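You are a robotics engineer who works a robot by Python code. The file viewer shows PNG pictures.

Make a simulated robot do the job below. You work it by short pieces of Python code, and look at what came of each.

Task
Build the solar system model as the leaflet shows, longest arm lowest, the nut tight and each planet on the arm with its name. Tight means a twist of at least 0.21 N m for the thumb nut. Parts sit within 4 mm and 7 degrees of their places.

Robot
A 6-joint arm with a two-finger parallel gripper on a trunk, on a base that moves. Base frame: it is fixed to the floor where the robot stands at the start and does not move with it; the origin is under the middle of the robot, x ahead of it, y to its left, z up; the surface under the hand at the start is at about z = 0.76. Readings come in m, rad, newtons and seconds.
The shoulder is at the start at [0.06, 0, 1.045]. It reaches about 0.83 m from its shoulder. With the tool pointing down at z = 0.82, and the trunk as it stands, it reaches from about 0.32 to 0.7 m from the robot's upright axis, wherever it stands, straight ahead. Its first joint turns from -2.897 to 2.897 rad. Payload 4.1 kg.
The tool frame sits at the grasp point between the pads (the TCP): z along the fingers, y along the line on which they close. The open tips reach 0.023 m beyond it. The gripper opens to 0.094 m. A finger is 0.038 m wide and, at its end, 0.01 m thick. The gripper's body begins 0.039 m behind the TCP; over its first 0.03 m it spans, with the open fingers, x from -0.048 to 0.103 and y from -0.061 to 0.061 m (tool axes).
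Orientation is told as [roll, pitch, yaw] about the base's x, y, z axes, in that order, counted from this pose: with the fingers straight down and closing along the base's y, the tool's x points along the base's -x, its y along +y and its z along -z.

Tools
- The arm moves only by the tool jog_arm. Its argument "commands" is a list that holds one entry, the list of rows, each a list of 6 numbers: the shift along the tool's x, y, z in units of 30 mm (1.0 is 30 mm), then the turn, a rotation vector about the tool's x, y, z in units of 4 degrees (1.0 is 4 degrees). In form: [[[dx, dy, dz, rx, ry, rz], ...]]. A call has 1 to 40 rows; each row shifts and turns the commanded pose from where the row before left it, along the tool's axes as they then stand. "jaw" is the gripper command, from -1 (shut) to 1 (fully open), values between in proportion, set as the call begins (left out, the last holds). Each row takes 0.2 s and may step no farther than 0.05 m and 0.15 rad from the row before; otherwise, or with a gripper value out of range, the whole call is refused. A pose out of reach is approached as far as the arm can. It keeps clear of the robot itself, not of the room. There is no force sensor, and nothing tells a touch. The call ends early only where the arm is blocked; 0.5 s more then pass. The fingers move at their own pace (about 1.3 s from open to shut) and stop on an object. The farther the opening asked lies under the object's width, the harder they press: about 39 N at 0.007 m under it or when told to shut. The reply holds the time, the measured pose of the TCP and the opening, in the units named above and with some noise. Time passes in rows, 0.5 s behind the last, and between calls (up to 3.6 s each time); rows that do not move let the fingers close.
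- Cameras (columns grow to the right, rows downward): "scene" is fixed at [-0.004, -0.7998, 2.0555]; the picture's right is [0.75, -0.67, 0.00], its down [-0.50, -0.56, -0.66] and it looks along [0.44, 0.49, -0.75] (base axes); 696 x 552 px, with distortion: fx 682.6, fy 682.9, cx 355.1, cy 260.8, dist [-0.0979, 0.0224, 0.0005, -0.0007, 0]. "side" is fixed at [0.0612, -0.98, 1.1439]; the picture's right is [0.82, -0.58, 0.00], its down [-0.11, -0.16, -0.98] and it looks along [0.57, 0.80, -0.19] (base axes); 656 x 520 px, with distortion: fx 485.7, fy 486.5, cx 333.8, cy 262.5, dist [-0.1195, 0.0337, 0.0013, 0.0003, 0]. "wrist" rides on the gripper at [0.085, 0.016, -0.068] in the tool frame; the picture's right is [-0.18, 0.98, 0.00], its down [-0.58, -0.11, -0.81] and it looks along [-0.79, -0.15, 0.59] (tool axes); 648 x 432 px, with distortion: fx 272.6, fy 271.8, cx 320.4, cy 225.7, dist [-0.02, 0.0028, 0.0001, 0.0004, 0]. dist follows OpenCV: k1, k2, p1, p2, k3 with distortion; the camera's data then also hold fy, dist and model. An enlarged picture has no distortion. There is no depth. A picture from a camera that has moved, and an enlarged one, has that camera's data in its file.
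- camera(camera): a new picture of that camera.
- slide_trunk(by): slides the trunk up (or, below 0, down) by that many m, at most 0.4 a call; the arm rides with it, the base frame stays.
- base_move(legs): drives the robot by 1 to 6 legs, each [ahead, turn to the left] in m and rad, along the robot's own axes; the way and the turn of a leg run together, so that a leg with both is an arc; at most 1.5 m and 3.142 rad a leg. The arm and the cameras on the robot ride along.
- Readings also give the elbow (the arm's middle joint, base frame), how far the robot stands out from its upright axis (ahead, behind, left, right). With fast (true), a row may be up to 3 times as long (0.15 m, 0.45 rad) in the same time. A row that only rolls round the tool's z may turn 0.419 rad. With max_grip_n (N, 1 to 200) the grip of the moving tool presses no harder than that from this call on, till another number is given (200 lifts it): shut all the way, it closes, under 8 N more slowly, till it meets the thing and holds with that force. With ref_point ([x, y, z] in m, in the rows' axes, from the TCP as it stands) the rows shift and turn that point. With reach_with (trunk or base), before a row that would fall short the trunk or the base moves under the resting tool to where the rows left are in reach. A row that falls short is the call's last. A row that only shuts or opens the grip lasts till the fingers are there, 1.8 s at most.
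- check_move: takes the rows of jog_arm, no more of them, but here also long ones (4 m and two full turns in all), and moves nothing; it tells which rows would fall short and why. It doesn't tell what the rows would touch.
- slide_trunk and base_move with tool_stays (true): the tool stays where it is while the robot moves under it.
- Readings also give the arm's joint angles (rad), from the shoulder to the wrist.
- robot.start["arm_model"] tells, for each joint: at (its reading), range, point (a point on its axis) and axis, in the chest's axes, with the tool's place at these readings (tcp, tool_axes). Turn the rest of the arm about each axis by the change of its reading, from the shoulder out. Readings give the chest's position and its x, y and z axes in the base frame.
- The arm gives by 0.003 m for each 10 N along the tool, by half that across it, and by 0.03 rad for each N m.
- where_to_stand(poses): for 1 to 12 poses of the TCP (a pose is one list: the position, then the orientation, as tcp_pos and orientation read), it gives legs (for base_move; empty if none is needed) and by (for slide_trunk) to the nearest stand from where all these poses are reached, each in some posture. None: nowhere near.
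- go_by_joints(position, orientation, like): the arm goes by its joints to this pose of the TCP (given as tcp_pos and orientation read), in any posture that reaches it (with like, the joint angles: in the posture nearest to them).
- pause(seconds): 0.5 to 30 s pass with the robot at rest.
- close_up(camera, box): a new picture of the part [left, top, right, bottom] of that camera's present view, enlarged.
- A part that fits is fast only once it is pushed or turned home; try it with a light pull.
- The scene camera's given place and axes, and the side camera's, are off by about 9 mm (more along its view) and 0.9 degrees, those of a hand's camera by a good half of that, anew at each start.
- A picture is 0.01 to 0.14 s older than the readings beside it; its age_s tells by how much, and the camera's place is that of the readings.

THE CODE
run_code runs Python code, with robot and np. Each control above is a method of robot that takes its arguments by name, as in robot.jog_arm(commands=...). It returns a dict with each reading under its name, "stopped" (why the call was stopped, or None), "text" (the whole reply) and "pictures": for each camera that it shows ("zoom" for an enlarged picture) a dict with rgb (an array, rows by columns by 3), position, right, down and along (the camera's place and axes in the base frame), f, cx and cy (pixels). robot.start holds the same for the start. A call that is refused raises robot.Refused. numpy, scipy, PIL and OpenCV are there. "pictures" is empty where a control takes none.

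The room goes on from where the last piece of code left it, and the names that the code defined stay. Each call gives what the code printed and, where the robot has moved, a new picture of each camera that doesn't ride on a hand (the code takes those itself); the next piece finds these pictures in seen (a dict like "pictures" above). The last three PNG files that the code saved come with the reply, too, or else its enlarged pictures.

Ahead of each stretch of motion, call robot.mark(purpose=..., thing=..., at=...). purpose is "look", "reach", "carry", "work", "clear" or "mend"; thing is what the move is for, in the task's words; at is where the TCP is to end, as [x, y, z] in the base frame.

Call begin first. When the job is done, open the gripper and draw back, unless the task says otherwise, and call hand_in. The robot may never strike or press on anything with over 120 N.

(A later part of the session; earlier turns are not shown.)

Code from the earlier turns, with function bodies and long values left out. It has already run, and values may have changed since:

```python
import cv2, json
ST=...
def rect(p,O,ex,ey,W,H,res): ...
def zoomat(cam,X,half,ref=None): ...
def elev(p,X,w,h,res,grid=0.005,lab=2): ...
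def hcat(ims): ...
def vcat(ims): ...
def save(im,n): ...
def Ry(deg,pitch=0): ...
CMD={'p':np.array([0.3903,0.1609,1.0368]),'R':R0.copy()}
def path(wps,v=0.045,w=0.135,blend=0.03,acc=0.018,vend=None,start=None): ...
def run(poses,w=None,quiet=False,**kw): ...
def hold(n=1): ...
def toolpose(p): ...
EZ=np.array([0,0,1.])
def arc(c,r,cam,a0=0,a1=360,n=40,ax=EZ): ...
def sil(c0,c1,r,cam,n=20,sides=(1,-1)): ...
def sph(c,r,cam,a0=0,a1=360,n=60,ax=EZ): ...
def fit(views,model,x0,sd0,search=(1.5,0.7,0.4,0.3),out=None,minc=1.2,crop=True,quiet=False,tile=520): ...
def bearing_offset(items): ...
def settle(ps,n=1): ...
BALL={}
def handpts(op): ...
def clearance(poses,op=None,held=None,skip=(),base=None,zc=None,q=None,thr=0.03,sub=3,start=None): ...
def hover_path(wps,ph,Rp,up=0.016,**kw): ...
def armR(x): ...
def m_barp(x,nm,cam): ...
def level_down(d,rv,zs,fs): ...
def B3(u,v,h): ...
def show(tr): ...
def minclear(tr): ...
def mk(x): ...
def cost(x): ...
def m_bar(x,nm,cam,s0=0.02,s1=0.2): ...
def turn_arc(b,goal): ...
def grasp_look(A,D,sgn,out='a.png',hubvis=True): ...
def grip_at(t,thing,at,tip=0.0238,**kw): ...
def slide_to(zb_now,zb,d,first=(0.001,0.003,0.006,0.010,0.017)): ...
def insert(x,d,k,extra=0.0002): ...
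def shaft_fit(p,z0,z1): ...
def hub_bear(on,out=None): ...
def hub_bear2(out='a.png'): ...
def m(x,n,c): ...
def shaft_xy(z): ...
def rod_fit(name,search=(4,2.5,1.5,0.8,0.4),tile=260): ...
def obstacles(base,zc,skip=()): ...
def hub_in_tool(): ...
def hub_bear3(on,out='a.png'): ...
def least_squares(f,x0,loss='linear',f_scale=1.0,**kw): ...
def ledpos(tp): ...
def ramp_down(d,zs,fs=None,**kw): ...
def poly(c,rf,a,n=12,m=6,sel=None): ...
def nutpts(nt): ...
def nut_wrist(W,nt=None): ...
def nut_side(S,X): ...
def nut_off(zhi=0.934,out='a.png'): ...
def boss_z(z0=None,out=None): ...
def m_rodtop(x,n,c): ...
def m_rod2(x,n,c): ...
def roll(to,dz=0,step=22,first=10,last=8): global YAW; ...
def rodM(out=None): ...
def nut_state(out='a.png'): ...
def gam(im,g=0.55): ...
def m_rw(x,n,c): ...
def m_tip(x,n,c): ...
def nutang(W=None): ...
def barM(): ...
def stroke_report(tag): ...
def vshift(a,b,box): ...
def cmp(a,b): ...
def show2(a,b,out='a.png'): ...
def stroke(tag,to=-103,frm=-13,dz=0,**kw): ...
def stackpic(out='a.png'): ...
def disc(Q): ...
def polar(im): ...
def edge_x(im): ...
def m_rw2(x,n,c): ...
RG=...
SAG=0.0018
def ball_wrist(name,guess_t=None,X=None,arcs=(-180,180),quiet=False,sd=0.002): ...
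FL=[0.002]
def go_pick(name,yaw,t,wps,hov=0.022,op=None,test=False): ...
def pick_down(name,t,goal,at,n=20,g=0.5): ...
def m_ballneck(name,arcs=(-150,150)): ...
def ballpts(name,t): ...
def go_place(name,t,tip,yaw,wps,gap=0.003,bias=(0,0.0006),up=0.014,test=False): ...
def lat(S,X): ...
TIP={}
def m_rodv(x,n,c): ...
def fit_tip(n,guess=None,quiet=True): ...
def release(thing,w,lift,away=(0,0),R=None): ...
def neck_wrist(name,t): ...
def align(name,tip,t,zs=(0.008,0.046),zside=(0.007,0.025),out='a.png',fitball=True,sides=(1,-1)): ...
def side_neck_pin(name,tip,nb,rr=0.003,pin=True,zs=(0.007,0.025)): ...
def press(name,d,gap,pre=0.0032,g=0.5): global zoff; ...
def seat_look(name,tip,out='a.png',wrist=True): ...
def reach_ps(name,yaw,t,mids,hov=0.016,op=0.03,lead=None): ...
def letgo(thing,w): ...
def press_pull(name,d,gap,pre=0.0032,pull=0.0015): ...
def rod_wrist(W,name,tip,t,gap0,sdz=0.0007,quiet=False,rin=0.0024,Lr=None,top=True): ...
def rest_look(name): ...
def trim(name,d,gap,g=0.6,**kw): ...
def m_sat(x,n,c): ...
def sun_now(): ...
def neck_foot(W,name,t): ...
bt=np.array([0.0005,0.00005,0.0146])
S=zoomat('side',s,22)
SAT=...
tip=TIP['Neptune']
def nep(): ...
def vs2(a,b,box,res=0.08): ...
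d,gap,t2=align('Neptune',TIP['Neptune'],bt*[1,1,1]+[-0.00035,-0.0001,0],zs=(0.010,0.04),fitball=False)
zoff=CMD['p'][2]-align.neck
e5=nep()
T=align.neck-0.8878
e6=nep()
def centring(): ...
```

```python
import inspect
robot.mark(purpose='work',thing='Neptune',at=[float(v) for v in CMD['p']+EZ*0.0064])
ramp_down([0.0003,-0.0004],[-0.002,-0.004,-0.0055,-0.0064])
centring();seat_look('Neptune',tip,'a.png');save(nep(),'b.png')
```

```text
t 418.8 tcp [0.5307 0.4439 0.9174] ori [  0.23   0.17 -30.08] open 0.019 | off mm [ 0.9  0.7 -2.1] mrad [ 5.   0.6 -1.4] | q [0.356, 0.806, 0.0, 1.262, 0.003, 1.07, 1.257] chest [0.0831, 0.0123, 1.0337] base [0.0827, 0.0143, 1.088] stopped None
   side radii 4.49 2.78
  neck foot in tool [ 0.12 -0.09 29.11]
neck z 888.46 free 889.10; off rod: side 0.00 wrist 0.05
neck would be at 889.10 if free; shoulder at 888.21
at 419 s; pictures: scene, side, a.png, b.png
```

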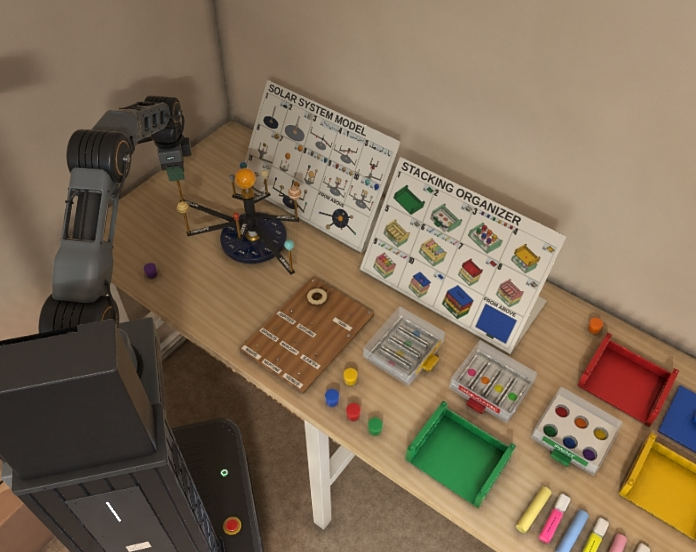

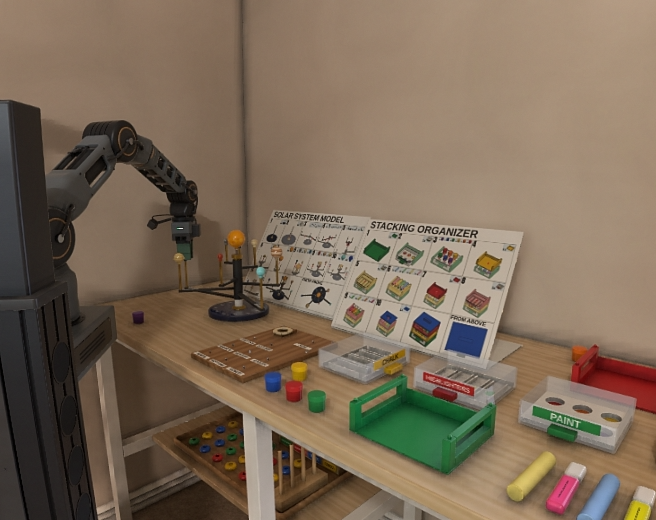

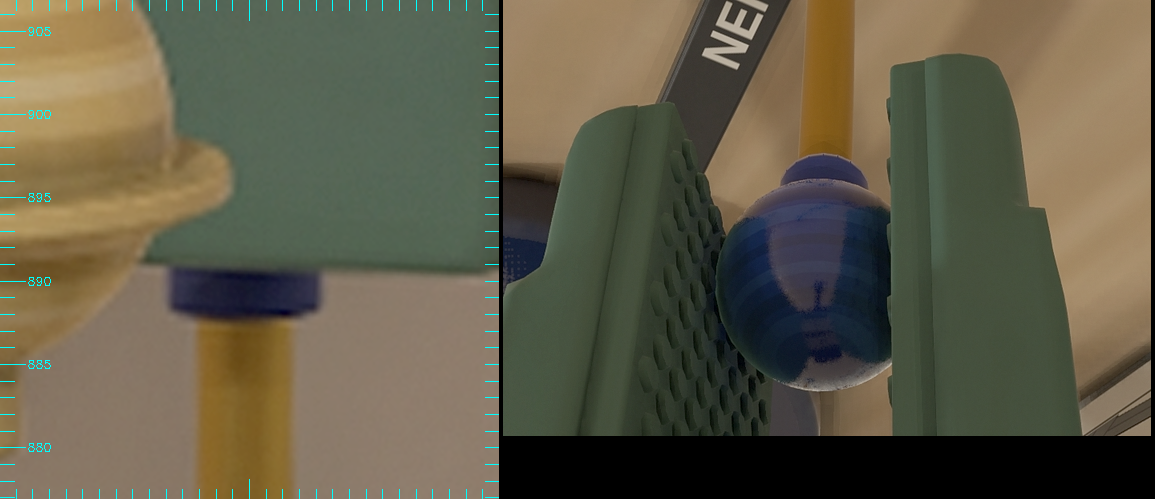

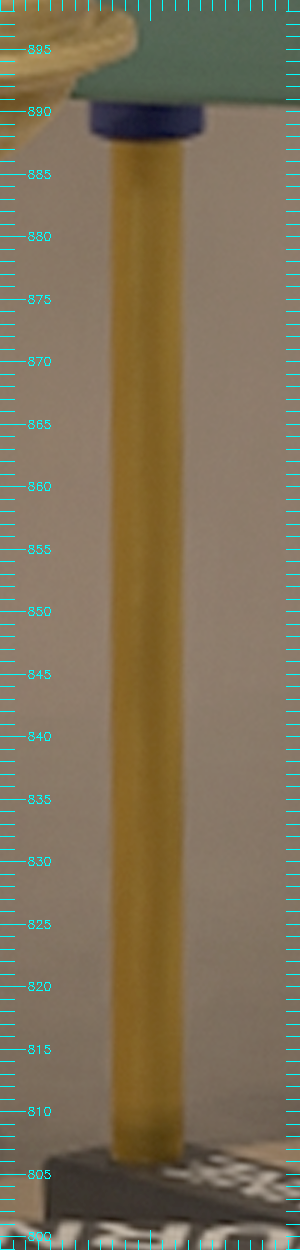

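```python
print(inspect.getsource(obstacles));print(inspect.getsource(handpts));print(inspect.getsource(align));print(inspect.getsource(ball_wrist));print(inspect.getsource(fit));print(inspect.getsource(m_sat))
print({k:np.round(v,4) for k,v in BALL.items()});print(RG,SAT)
Z=zoomat('scene',np.array([0.6027,-0.0176,0.7819]),45);S=zoomat('side',np.array([0.6027,-0.0176,0.7819]),45)
save(hcat([Z['rgb'],S['rgb']]),'a.png')
```

```text
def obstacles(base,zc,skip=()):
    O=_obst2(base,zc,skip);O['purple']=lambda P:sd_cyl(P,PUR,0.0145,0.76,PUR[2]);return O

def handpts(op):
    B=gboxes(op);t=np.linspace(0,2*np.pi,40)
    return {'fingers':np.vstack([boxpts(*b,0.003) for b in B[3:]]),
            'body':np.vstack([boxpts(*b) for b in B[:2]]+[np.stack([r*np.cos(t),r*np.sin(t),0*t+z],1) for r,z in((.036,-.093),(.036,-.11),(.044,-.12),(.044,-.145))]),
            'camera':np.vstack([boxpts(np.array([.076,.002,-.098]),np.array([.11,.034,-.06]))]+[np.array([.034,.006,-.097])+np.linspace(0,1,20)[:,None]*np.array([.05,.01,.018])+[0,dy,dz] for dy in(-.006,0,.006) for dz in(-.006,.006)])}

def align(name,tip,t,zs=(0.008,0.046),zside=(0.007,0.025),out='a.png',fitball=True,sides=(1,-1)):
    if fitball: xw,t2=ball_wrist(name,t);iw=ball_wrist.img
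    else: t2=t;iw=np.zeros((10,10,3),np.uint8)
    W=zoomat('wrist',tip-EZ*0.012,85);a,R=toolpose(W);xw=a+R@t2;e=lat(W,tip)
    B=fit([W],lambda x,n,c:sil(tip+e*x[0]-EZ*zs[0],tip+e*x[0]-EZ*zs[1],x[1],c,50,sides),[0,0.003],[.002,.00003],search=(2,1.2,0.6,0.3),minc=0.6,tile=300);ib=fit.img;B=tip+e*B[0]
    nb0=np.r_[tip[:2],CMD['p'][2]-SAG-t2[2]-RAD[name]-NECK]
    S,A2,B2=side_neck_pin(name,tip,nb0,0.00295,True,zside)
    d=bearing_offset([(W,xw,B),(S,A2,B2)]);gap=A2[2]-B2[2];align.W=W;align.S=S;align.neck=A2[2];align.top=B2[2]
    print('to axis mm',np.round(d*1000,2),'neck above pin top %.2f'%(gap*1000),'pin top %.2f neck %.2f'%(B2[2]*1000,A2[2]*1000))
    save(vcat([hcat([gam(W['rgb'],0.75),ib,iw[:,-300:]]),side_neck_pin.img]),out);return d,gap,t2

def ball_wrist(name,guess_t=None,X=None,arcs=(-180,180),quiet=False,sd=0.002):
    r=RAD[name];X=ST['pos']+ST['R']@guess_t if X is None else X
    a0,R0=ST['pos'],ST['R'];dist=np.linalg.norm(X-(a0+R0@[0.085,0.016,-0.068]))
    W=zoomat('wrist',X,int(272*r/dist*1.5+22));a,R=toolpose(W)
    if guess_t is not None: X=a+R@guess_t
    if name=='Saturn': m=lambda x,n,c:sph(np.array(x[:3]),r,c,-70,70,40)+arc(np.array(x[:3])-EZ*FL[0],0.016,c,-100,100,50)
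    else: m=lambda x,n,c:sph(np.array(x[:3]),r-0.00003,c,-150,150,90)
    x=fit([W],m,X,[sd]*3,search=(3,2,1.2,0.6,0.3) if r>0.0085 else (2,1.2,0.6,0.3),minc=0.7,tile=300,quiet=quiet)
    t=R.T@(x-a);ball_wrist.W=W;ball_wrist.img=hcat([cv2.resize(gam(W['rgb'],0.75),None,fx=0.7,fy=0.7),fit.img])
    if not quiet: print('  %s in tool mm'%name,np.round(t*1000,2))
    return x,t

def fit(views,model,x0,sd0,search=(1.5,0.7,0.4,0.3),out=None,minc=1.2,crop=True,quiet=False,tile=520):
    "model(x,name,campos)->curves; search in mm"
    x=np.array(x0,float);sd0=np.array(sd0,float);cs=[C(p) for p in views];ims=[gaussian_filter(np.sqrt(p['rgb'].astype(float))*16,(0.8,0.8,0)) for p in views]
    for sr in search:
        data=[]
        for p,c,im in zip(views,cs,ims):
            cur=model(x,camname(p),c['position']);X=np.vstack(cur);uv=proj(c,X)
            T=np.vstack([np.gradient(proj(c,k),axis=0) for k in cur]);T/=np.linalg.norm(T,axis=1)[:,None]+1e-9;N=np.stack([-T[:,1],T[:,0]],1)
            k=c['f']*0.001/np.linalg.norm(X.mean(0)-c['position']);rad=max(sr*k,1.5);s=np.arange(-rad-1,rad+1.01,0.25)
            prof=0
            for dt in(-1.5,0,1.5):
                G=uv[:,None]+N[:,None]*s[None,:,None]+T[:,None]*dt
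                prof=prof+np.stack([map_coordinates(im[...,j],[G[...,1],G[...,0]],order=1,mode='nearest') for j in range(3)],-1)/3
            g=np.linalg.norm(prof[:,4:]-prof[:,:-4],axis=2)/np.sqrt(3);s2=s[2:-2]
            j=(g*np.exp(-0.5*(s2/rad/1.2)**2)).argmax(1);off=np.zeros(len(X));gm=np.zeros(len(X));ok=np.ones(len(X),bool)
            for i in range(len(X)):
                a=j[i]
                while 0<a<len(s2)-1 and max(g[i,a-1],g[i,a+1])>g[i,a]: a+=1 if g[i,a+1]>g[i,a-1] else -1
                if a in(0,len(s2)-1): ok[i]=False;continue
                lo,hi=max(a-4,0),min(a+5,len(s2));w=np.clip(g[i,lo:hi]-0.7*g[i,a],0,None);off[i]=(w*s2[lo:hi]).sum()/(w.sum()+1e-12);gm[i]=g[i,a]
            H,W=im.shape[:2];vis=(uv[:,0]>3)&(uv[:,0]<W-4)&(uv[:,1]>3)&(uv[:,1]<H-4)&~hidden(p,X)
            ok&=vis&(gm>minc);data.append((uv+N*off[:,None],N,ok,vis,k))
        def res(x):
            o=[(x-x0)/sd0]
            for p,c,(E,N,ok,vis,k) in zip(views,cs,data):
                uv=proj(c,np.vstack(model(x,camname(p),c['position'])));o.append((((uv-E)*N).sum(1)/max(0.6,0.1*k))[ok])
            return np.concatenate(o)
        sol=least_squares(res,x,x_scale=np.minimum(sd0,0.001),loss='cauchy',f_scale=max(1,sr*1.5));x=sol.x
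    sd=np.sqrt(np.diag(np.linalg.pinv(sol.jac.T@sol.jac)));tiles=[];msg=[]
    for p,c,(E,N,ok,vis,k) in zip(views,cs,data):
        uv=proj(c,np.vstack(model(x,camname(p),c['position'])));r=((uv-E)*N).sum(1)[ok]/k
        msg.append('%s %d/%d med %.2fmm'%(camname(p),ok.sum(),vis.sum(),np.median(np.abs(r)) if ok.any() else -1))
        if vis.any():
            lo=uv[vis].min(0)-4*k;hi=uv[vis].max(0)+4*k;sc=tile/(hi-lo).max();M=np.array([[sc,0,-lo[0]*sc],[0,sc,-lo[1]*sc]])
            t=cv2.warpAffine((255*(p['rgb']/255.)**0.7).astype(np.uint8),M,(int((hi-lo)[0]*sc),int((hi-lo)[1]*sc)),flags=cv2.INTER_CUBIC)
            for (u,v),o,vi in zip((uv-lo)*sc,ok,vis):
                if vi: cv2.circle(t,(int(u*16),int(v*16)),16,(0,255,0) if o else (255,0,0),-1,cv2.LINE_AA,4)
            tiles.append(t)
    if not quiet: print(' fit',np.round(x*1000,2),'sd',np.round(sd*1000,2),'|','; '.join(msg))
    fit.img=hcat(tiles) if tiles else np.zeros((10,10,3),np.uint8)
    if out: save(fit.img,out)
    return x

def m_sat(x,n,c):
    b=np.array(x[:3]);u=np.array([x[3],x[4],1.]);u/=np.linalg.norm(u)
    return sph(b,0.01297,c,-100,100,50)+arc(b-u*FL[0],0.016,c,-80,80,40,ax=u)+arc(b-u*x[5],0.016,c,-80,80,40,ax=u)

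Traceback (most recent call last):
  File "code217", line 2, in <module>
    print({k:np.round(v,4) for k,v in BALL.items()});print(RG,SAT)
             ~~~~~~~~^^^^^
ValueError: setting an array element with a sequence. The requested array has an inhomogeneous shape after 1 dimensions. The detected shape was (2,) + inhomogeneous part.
at 419 s; pictures: none, as the robot has not moved
```

```python
print(BALL); print(RG,SAT,FL)
Z=zoomat('scene',np.array([0.6027,-0.0176,0.7819]),45);S=zoomat('side',np.array([0.6027,-0.0176,0.7819]),45)
save(hcat([Z['rgb'],S['rgb']]),'a.png')
```

```text
{'Sun': (array([0.6108, 0.2468, 0.9691]), 0.024), 'Mercury': (array([0.5941, 0.2784, 0.9618]), 0.007), 'Venus': (array([0.6635, 0.2423, 0.9552]), 0.009), 'Earth': (array([0.6471, 0.3078, 0.9464]), 0.0095), 'Mars': (array([0.5395, 0.1906, 0.9354]), 0.0075), 'Jupiter': (array([0.6879, 0.1598, 0.9355]), 0.016), 'ring': (array([ 0.6027, -0.0176,  0.7609]), 0.023), 'Saturn': (array([0.4684, 0.3095, 0.9231]), 0.016), 'Uranus': (array([0.5857, 0.0561, 0.9125]), 0.011), 'Neptune': (array([0.5297, 0.4445, 0.9029]), 0.0105)}
[ 0.6027 -0.0176  0.7819  0.023   0.0132] [0.4678 0.3083 0.9234] [0.0033]
at 419 s; pictures: a.png
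```

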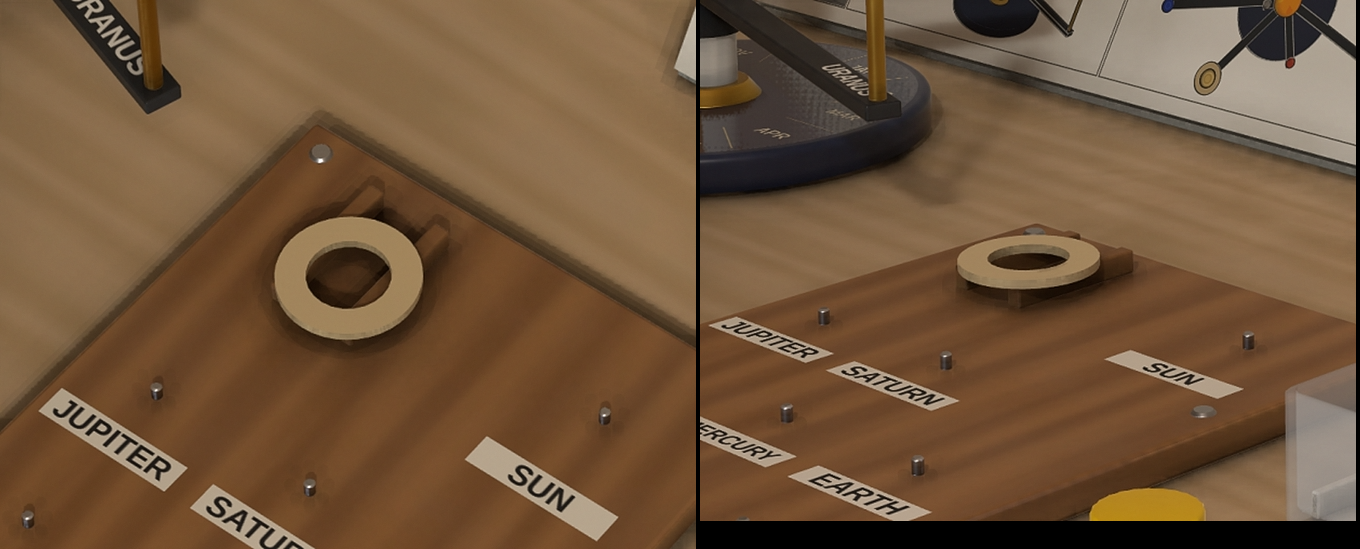

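```python
def m_ring(x,n,c):
    b=np.array(x[:3]);return arc(b,x[3],c,70,290,50)+arc(b-EZ*0.003,x[3],c,-70,70,40)+arc(b,x[4],c,-70,70,30)
xr=fit([Z,S],m_ring,RG,[.002,.002,.002,.0005,.0005],search=(1.5,1,0.6,0.3))
c=np.array([RG[0],RG[1],0.7789])
im=rect(Z,c+np.array([0.05,0.05,0]),np.array([0,-1.,0]),np.array([-1.,0,0]),700,700,0.1/700)
for k in range(0,701,70): cv2.line(im,(k,0),(k,8),(0,255,255));cv2.line(im,(0,k),(8,k),(0,255,255))
save(hcat([gam(im,0.7),fit.img]),'a.png')
BALL.pop('ring',None)
for yaw in (0,11.6,20,30):
    Rp=Ry(yaw);pg=np.r_[RG[:2],RG[2]-0.0015+0.018]
    print(yaw);clearance([(pg+EZ*0.17,Rp),(pg+EZ*0.1,Rp),(pg+EZ*0.05,Rp),(pg,Rp)],op=0.056,start=(pg+EZ*0.2,Rp),sub=10)
```

```text
fit [602.55 -17.8  781.97  23.01  13.22] sd [0.03 0.04 0.03 0.02 0.04] | scene 120/120 med 0.02mm; side 120/120 med 0.03mm
0
IK err 0.0000 qmin [ 1.26  0.53  0.    1.57  0.    0.68 -0.17] qmax [ 1.26  0.85  0.    1.63  0.    1.04 -0.17]
  near: body-Uranus 13.7@2, fingers-table 15.8@3, fingers-Uranus 19.7@2, body-Uranus arm 22.3@2, fingers-Uranus arm 25.0@3
11.6
IK err 0.0000 qmin [ 1.26  0.53  0.    1.57  0.    0.68 -0.37] qmax [ 1.26  0.85  0.    1.63  0.    1.04 -0.37]
  near: body-Uranus 15.6@2, fingers-table 15.8@3, fingers-Uranus 21.6@2, body-Uranus arm 24.1@2, fingers-Uranus arm 25.8@3
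20
IK err 0.0000 qmin [ 1.26  0.53  0.    1.57  0.    0.68 -0.52] qmax [ 1.26  0.85  0.    1.63  0.    1.04 -0.52]
  near: body-Uranus 15.1@2, fingers-table 15.8@3, fingers-Uranus 21.0@2, body-Uranus arm 23.5@2, fingers-Uranus arm 24.6@3
30
IK err 0.0000 qmin [ 1.26  0.53  0.    1.57  0.    0.68 -0.69] qmax [ 1.26  0.85  0.    1.63  0.    1.04 -0.69]
  near: body-Uranus 12.3@2, fingers-table 15.8@3, fingers-Uranus 18.4@2, body-Uranus arm 20.7@2, fingers-Uranus arm 21.9@3
at 419 s; pictures: a.png
```

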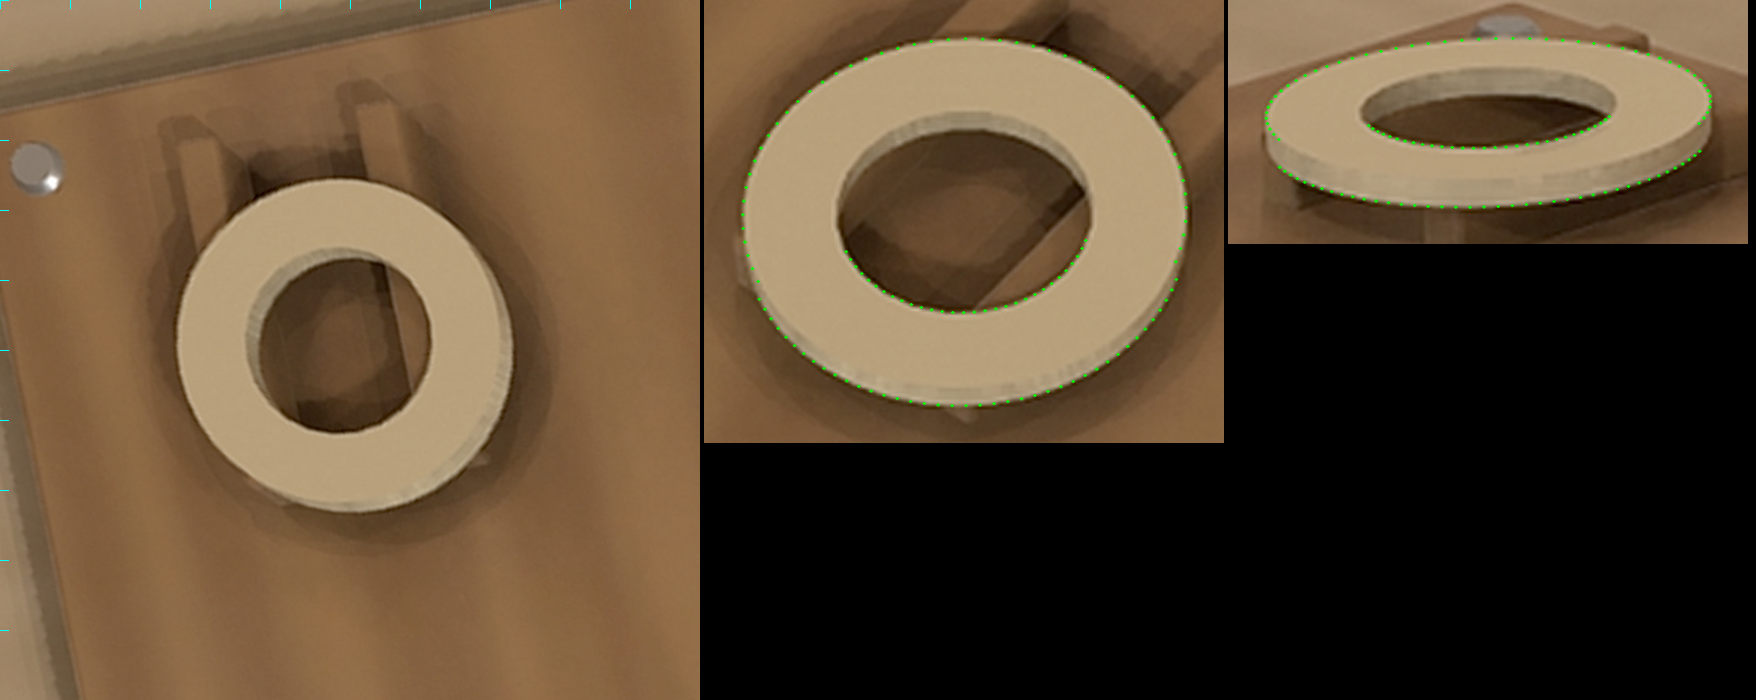

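```python
RG[:]=xr
Rp=Ry(11.6);TR=np.array([0,0,0.0165])
pg=np.r_[RG[:2],RG[2]-0.0015]-Rp@TR+EZ*SAG;ph=pg+EZ*0.018
p0=CMD['p'].copy()
wps=[(p0+EZ*0.075,CMD['R']),(np.array([0.525,0.27,1.01]),Ry(-12)),(np.array([0.575,0.02,1.0]),Ry(8)),(np.r_[ph[0],ph[1]-0.003,0.94],Rp),(np.r_[ph[:2],ph[2]+0.05],Rp)]
ps=hover_path(wps,ph,Rp,up=0.014);print(len(ps),pg)
clearance(ps+[(pg,Rp)],op=0.056,sub=5)
for p_,R in ps: print(p_.round(3),end='')
```

```text
22 [ 0.6025 -0.0178  0.7988]
IK err 0.0000 qmin [ 0.35  0.33  0.    1.2  -0.    0.68 -0.37] qmax [1.26 0.84 0.   1.76 0.   1.22 1.26]
  near: body-Uranus 15.8@19, fingers-table 16.2@22, fingers-Neptune 16.5@0, fingers-Uranus 22.2@14, body-Uranus arm 24.3@18, fingers-Neptune arm 24.5@0, fingers-Uranus arm 26.0@22, fingers-Sun 28.1@8
[0.53  0.443 0.931][0.53  0.443 0.954][0.53  0.441 0.986][0.529 0.407 0.998][0.528 0.364 1.002][0.526 0.321 1.005][0.526 0.278 1.009][0.532 0.236 1.009][0.54  0.194 1.007][0.549 0.152 1.005][0.557 0.109 1.004][0.566 0.067 1.002][0.574 0.026 0.998][0.588 0.    0.971][ 0.601 -0.018  0.936][ 0.603 -0.019  0.894][ 0.603 -0.018  0.861][ 0.603 -0.018  0.84 ][ 0.603 -0.018  0.831][ 0.603 -0.018  0.824][ 0.603 -0.018  0.819][ 0.603 -0.018  0.817]
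at 419 s; pictures: none, as the robot has not moved
```

```python
letgo('Neptune',0.056)
robot.mark(purpose='reach',thing='ring',at=[float(v) for v in pg])
run(ps)
W=zoomat('wrist',RG[:3],110);S=zoomat('side',RG[:3]+EZ*0.01,45);Z=zoomat('scene',RG[:3],45)
def m_ringw(x,n,c):
    b=np.array(x[:3]);return arc(b,0.023,c,70,290,60)+arc(b-EZ*0.003,0.023,c,-70,70,40)+arc(b,0.01323,c,-80,80,30)+arc(b,0.01323,c,100,260,30)
xw=fit([W],m_ringw,RG[:3],[.002,.002,.002],search=(2,1.5,1,0.6,0.3))
a,R=toolpose(W);print('ring top in tool',(R.T@(xw-a))*1000)
N=zoomat('side',tip+EZ*0.003,22)
save(vcat([hcat([gam(W['rgb'],0.75),fit.img]),hcat([S['rgb'],gam(elev(N,tip+EZ*0.003,0.04,0.04,0.00008,grid=0.001,lab=5),0.7)])]),'a.png')
```

```text
t 424.6 tcp [ 0.6028 -0.0182  0.8131] ori [ 0.06  0.   11.52] open 0.0562 | off mm [ 0.3 -0.4 -3.7] mrad [ 1.   0.2 -1.5] | q [1.255, 0.815, 0.0, 1.616, 0.0, 0.71, -0.367] chest [0.0832, 0.012, 1.0337] base [0.0827, 0.0143, 1.088] stopped None
 fit [602.17 -18.29 782.42] sd [0.04 0.01 0.05] | wrist 160/160 med 0.03mm
ring top in tool [-0.1702 -0.1125 31.0877]
at 425 s; pictures: scene, side, a.png
```

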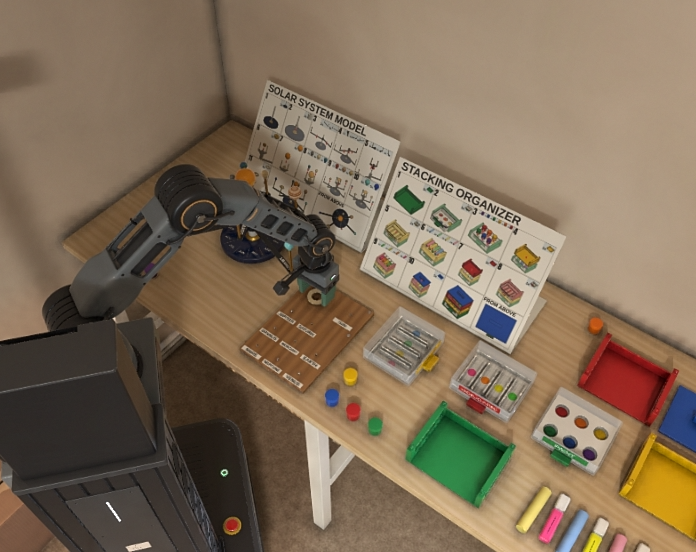

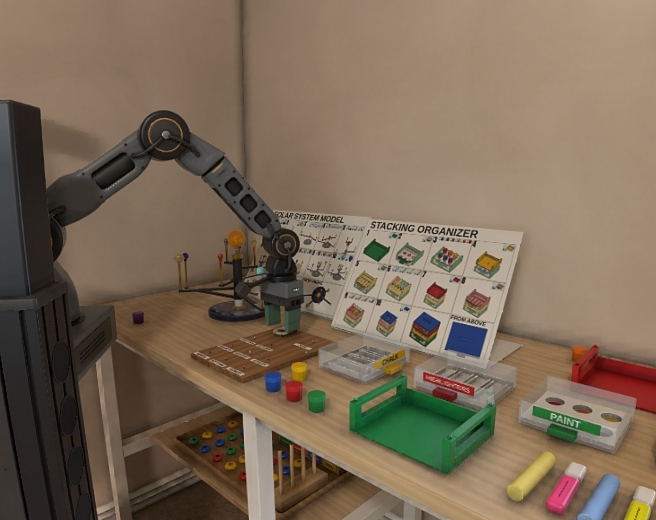

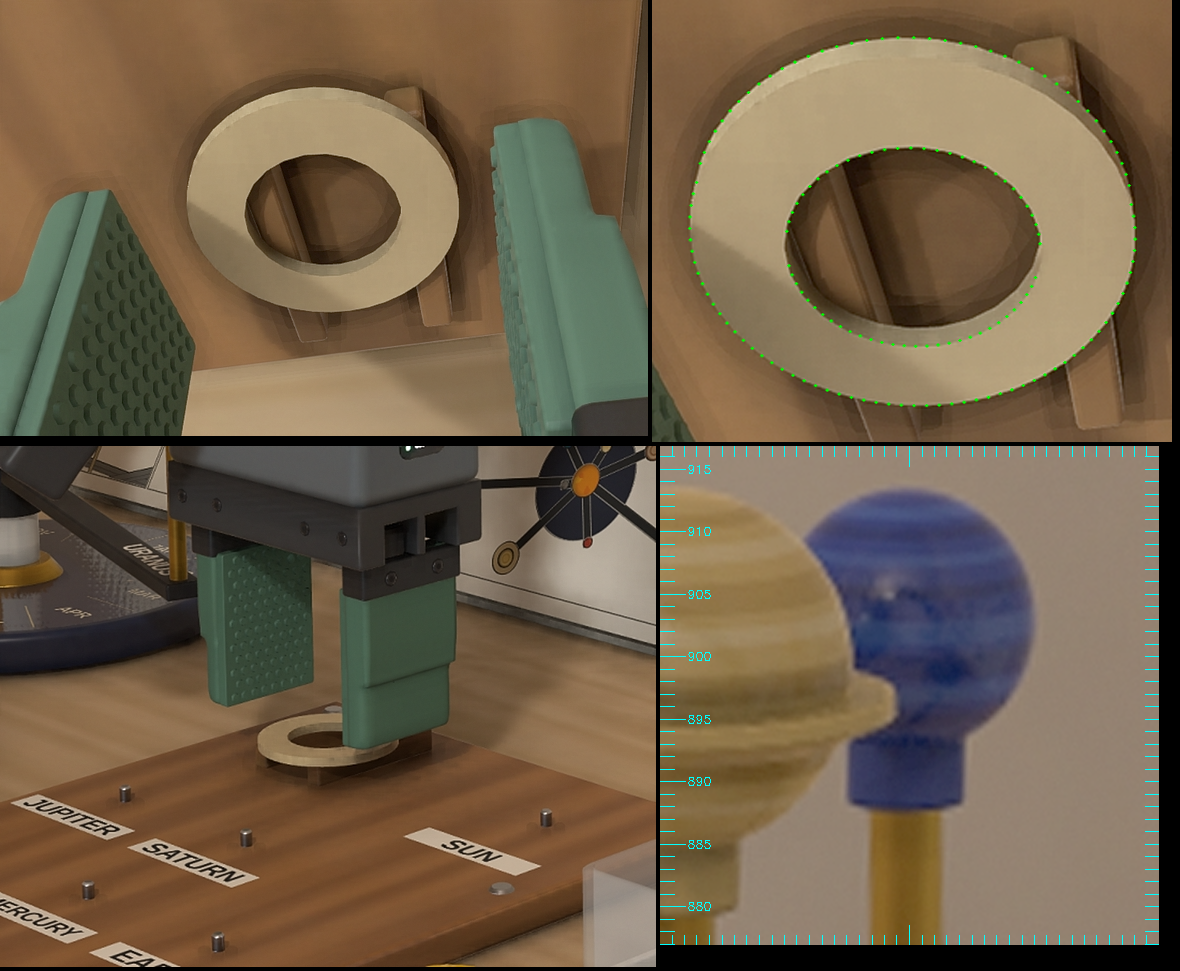

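```python
t=R.T@(xw-a);dt=(t-np.array([0,0,0.0153]))*[0.5,0.5,1]
run(settle(path([(CMD['p']+CMD['R']@dt,CMD['R'])],v=0.012,acc=0.006),0),quiet=True)
robot.mark(purpose='carry',thing='ring',at=[0.4678,0.3083,0.9397]);run(hold(1),w=0,max_grip_n=12)
def ring_in_hand(t0=np.array([0,0,0.0153]),out='a.png',extra=[]):
    X=ST['pos']+ST['R']@t0
    W=zoomat('wrist',X,125);a,R=toolpose(W)
    def m(x,n,c):
        b=a+R@np.array(x[:3]);u=-R@np.array([x[3],x[4],1.]);u/=np.linalg.norm(u)
        return arc(b,0.023,c,70,290,60,ax=u)+arc(b-u*0.003,0.023,c,-60,60,40,ax=u)+arc(b,0.01323,c,-80,80,30,ax=u)+arc(b,0.01323,c,100,260,30,ax=u)
    x=fit([W],m,np.r_[t0,0,0],[.002,.002,.002,.05,.05],search=(2,1.5,1,0.6,0.3));ring_in_hand.W=W;ring_in_hand.img=fit.img
    save(hcat([gam(W['rgb'],0.75),fit.img]+extra),out);return x
S=zoomat('side',RG[:3]+EZ*0.005,35)
xh=ring_in_hand(extra=[S['rgb']])
```

```text
t 427.0 tcp [ 0.6022 -0.0154  0.7986] ori [ 0.06  0.   11.52] open 0.0455 | off mm [-0.4  2.4 -2.4] mrad [ 1.   0.2 -1.5] | q [1.253, 0.843, 0.0, 1.616, 0.0, 0.682, -0.367] chest [0.0832, 0.012, 1.0337] base [0.0827, 0.0143, 1.088] stopped None
 fit [-0.86  0.03 16.39  0.82 -1.04] sd [0.09 0.03 0.1  1.98 1.77] | wrist 145/145 med 0.03mm
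at 427 s; pictures: scene, side, a.png
```

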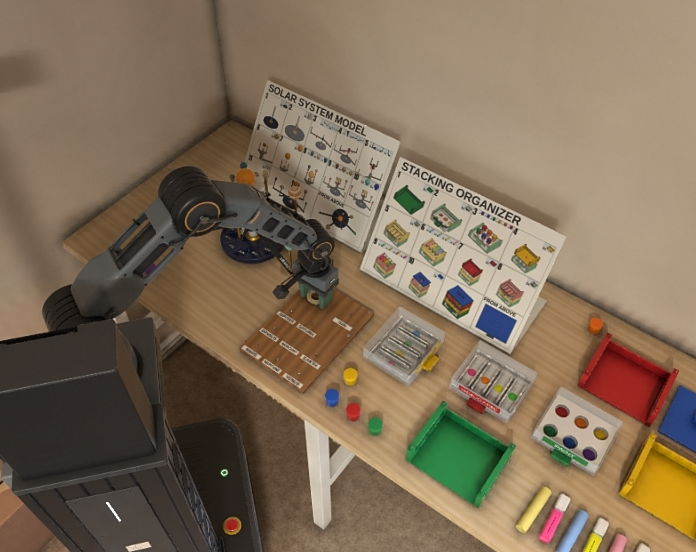

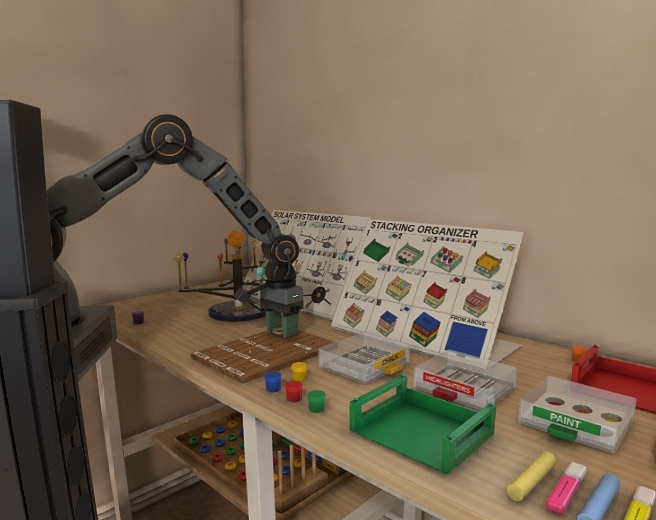

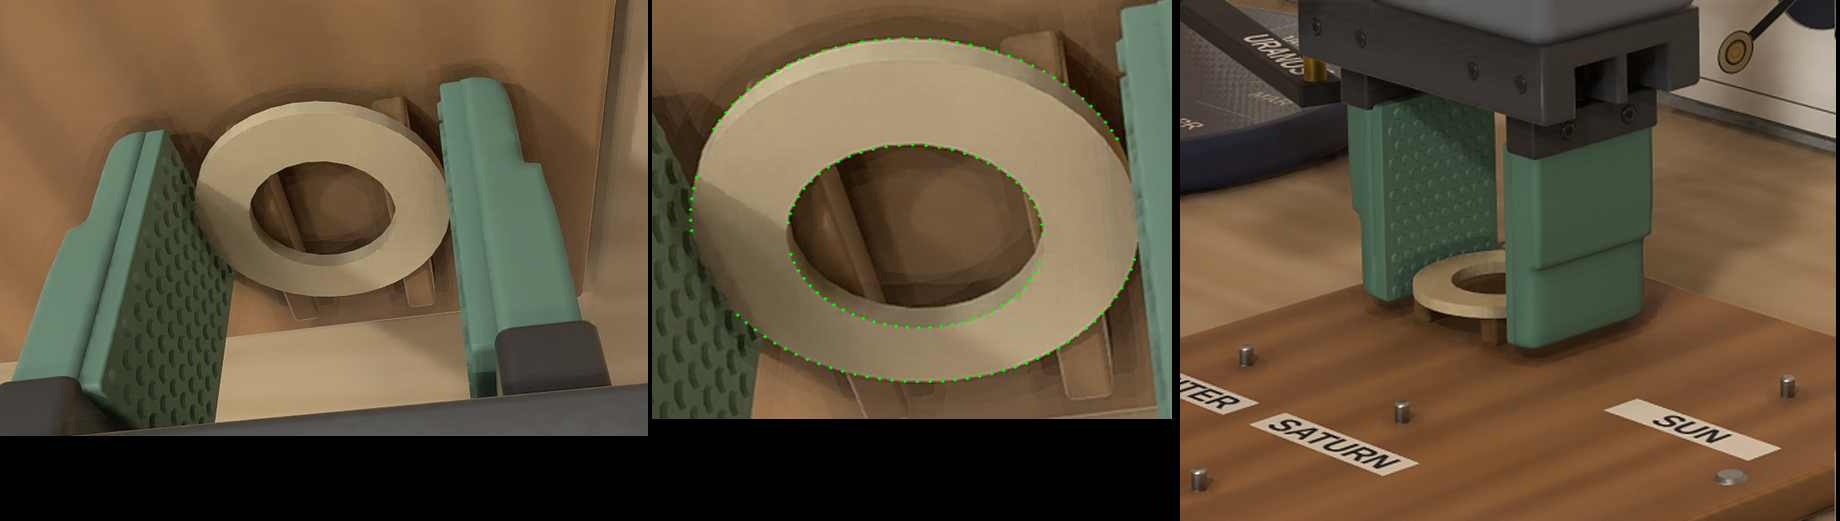

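```python
S=zoomat('side',SAT,20);Z=zoomat('scene',SAT,20)
xs=fit([S,Z],m_sat,np.r_[SAT,0,0,0.0016],[.002,.002,.002,.02,.02,.0005],search=(1.5,1,0.6,0.3),out='a.png')
th=xh[:3].copy();Rq=Ry(25)
ph=xs[:3]+EZ*(0.013+0.003+SAG)-Rq@th+np.array([0,-0.0005,0]);print(ph)
p0=CMD['p'].copy()
wps=[(p0+EZ*0.05,CMD['R']),(np.array([0.565,-0.01,0.93]),Ry(13)),(np.array([0.515,0.08,0.985]),Ry(17)),(np.array([0.478,0.26,0.99]),Ry(24))]
ps=hover_path(wps,ph,Rq,up=0.016);print(len(ps))
tt=np.linspace(0,2*np.pi,40);ringpts=np.vstack([np.stack([r*np.cos(tt),r*np.sin(tt),0*tt+z],1)+th for r in(0.0133,0.023) for z in(0,0.003)])
clearance(ps,held=ringpts,sub=5)
for p_,R in ps: print(p_.round(3),end='')
```

```text
fit [468.35 309.35 922.78  19.61  35.41   1.66] sd [0.06 0.17 0.04 2.16 2.58 0.03] | side 119/130 med 0.08mm; scene 5/130 med 0.13mm
[0.4676 0.3085 0.957 ]
17
IK err 0.0000 qmin [ 0.49  0.22  0.    1.62  0.    0.71 -0.39] qmax [1.26 0.81 0.   1.97 0.   0.97 0.16]
  near: held-Saturn 3.2@16, fingers-Saturn 8.7@16, body-Uranus 11.0@3, fingers-Uranus 11.9@4, fingers-table 20.7@0, fingers-Uranus arm 21.3@4, body-Uranus arm 21.4@2, held-Uranus 21.7@5, held-table 24.4@0, held-Saturn arm 28.3@16, fingers-Mars 29.8@10, fingers-Saturn arm 30.0@16
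[ 0.603 -0.018  0.813][ 0.602 -0.018  0.836][ 0.594 -0.016  0.87 ][ 0.575 -0.012  0.91 ][0.556 0.007 0.94 ][0.537 0.041 0.961][0.518 0.076 0.981][0.507 0.117 0.986][0.498 0.161 0.987][0.489 0.204 0.988][0.481 0.248 0.989][0.474 0.279 0.983][0.47  0.299 0.976][0.468 0.308 0.973][0.468 0.308 0.965][0.468 0.308 0.959][0.468 0.308 0.957]
at 427 s; pictures: a.png
```

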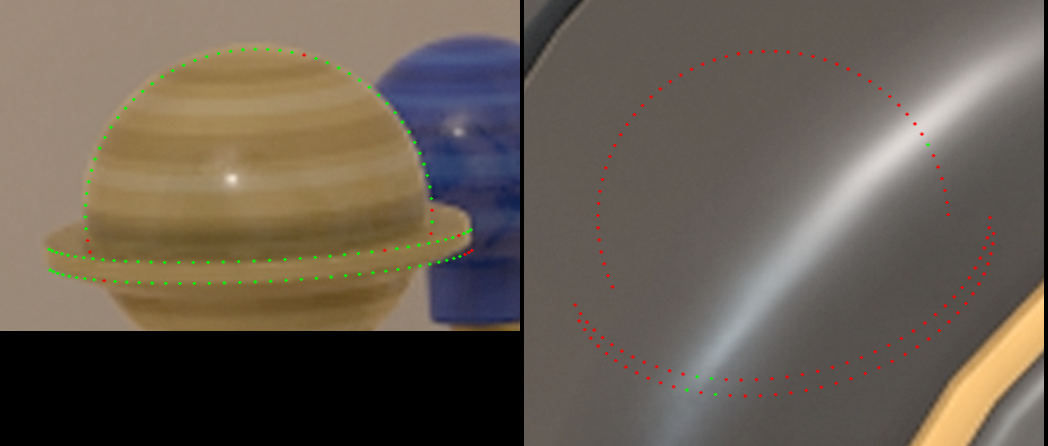

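```python
xs=fit([S],m_sat,np.r_[SAT,0,0,0.0016],[.0005,.0005,.002,.02,.02,.0005],search=(1.5,1,0.6,0.3))
save(hcat([fit.img,gam(elev(S,xs[:3]-EZ*0.006,0.044,0.044,0.00007,grid=0.001,lab=5),0.7)]),'a.png')
ph=np.array([0.4681,0.3088,0.9231])+EZ*(0.013+0.003+SAG)-Rq@th+np.array([0,-0.0005,0]);print(ph)
wps=[(p0+EZ*0.05,CMD['R']),(np.array([0.57,-0.02,0.935]),Ry(13)),(np.array([0.515,0.07,0.985]),Ry(17)),(np.array([0.478,0.26,0.99]),Ry(24))]
ps=hover_path(wps,ph,Rq,up=0.016);print(len(ps))
clearance(ps,held=ringpts,sub=5)
```

```text
fit [468.06 308.43 922.93  20.52  36.1    1.66] sd [0.15 0.47 0.08 2.17 2.6  0.03] | side 119/130 med 0.07mm
[0.4673 0.3079 0.9573]
18
IK err 0.0000 qmin [ 0.49  0.22  0.    1.62  0.    0.71 -0.4 ] qmax [1.27 0.81 0.   1.98 0.   0.97 0.16]
  near: held-Saturn 3.1@17, fingers-Saturn 8.5@17, body-Uranus 14.5@3, fingers-Uranus 16.7@5, fingers-table 20.6@0, body-Uranus arm 23.7@2, held-table 24.2@0, held-Uranus 27.7@5, held-Saturn arm 28.5@17, fingers-Saturn arm 30.0@17, fingers-Mars 30.0@10
at 427 s; pictures: a.png
```

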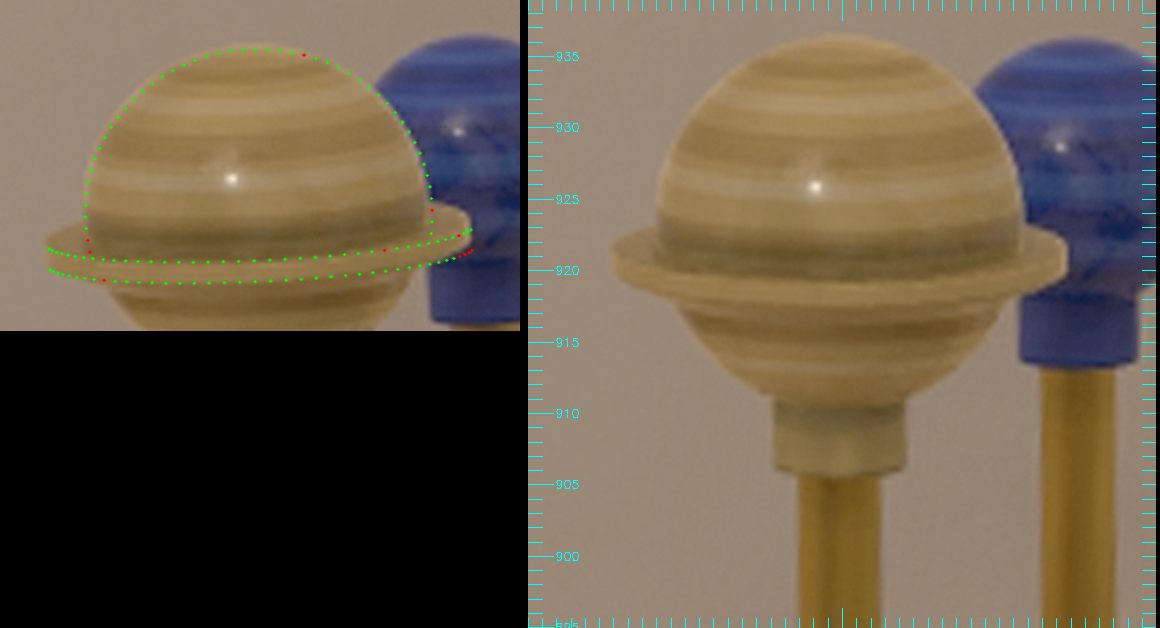

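```python
run(ps)
xh=ring_in_hand(th,out='b.png')
W=zoomat('wrist',SAT+EZ*0.008,125);S=zoomat('side',SAT+EZ*0.008,26)
save(hcat([gam(W['rgb'],0.75),gam(elev(S,SAT+EZ*0.006,0.07,0.05,0.0001,grid=0.001,lab=5),0.7)]),'a.png')
```

```text
t 431.0 tcp [0.4682 0.3094 0.9544] ori [-0.23  0.06 24.69] open 0.0453 | off mm [ 0.9  1.5 -2.9] mrad [-4.  -0.8 -5.3] | q [0.487, 0.367, 0.0, 1.876, -0.003, 0.901, 0.171] chest [0.0832, 0.0122, 1.0337] base [0.0827, 0.0143, 1.088] stopped None
 fit [-0.98 -0.03 16.49 -0.92 -2.32] sd [0.1  0.03 0.11 2.18 1.96] | wrist 138/143 med 0.04mm
at 431 s; pictures: scene, side, b.png, a.png
```

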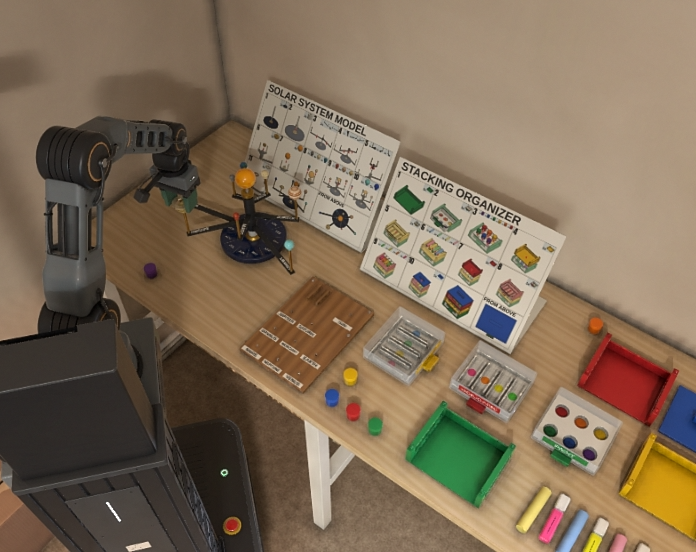

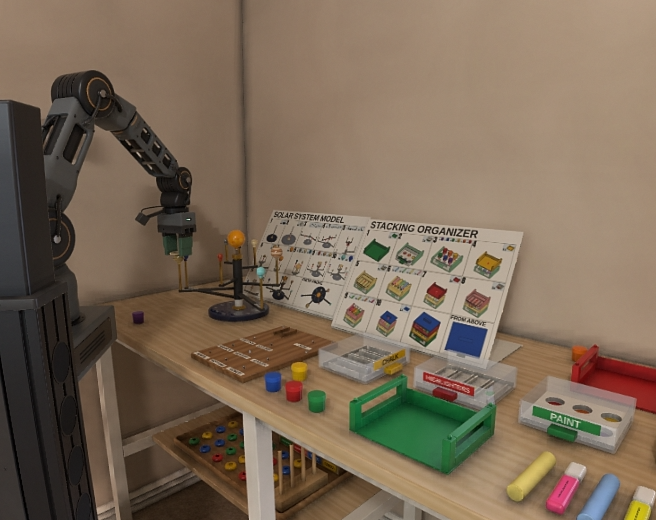

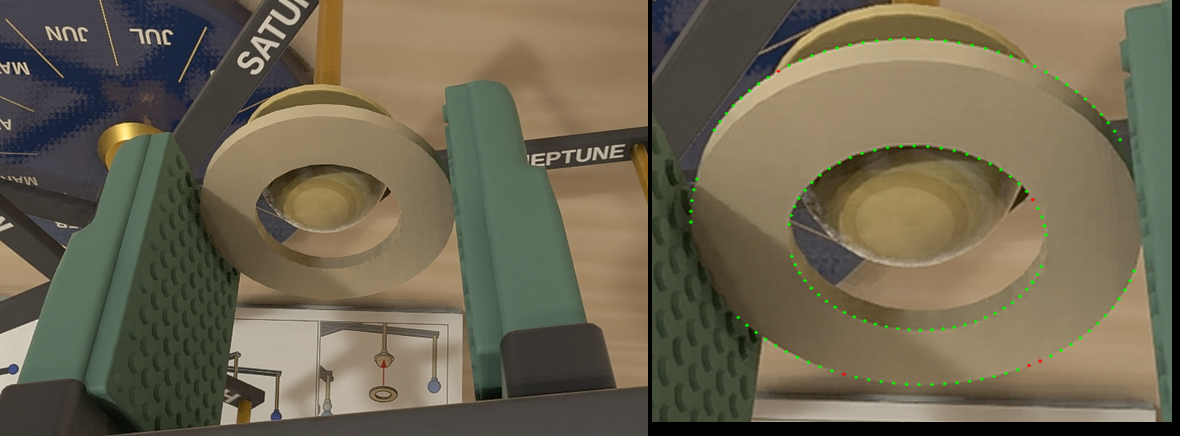

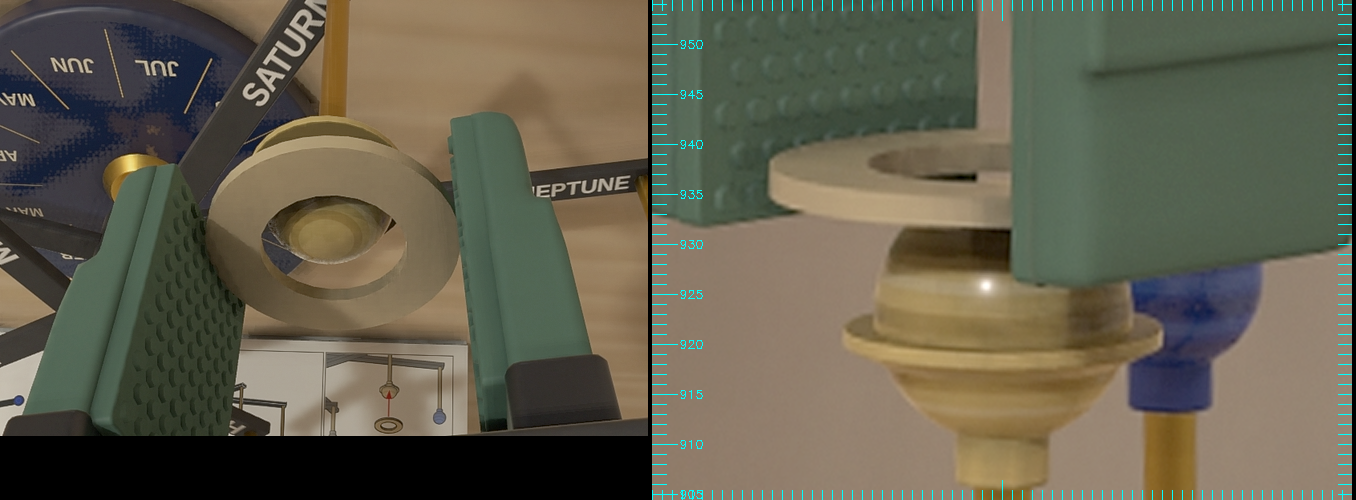

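```python
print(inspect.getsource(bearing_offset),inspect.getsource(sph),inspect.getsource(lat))
def ring_align(out='a.png',fa=38,ball=True):
    xh_=ring_in_hand(th,out='b.png');W=ring_in_hand.W;a,R=toolpose(W);rw=a+R@xh_[:3]
    def mw(x,n,c):
        b=np.array(x[:3]);o=arc(b-EZ*0.00166,0.016,c,-fa,fa,30)+arc(b-EZ*0.0033,0.016,c,-fa,fa,30)
        if ball: o+=sph(b,0.01297,c,-50,50,30)
        return o+sil(b-EZ*0.04,b-EZ*0.07,0.00295,c,20)
    bw=fit([W],mw,np.r_[xs[:3]],[.002,.002,.0015],search=(1.2,0.8,0.5,0.3),minc=0.8);i1=fit.img
    S=zoomat('side',SAT+EZ*0.008,26)
    bs=fit([S],lambda x,n,c:arc(np.array(x[:3])-EZ*0.0033,0.016,c,-88,88,60)+arc(np.array(x[:3])-EZ*0.00166,0.016,c,-88,88,60),xs[:3],[.0004,.0004,.002],search=(0.8,0.5,0.3),minc=0.6);i2=fit.img
    def ms(x,n,c):
        b=np.array(x[:3]);return arc(b-EZ*0.003,0.023,c,-90,0,40)+arc(b,0.023,c,-170,-5,60)+arc(b,0.01323,c,-170,-5,40)
    rs=fit([S],ms,rw,[.0006,.0006,.002],search=(1.5,1,0.5,0.3),minc=0.6);i3=fit.img
    print('wrist 3D: ball-ring mm',((bw-rw)*1000).round(2),' side: lateral %.2f, ring bottom above flange %.2f'%((bs-rs)@lat(S,SAT)*1000,(rs[2]-0.003-bs[2]+0.00166)*1000))
    d=bearing_offset([(W,rw,bw),(S,rs,bs)]);print('bearings:',(d*1000).round(2))
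    save(hcat([i1,i2,i3]),out);return d,bw-rw,rs[2]-0.003-bs[2]+0.00166
d,d3,gap=ring_align()
```

```text
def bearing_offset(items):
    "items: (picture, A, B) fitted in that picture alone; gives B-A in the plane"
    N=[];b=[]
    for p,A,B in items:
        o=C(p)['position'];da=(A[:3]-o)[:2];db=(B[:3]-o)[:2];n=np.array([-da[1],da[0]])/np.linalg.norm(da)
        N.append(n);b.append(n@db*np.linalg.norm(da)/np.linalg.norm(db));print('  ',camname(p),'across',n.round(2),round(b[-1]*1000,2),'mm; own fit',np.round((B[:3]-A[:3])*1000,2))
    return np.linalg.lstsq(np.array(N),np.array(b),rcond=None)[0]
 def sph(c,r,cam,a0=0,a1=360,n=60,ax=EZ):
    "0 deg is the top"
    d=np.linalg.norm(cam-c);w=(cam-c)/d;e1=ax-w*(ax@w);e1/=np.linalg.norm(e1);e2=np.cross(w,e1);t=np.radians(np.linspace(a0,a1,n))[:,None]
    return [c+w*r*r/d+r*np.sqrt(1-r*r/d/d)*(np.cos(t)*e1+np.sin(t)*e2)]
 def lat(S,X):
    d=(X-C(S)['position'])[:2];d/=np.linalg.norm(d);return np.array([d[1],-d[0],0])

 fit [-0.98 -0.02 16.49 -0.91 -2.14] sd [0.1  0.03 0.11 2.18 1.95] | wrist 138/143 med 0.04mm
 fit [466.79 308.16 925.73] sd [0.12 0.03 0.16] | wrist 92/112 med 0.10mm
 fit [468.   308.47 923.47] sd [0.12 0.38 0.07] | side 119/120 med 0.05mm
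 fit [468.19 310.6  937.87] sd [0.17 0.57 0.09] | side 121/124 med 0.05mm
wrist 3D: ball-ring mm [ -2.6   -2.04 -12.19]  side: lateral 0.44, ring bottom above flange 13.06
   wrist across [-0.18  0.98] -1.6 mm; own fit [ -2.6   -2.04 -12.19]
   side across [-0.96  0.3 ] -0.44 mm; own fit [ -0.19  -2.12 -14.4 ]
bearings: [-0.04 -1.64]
at 431 s; pictures: b.png, a.png
```

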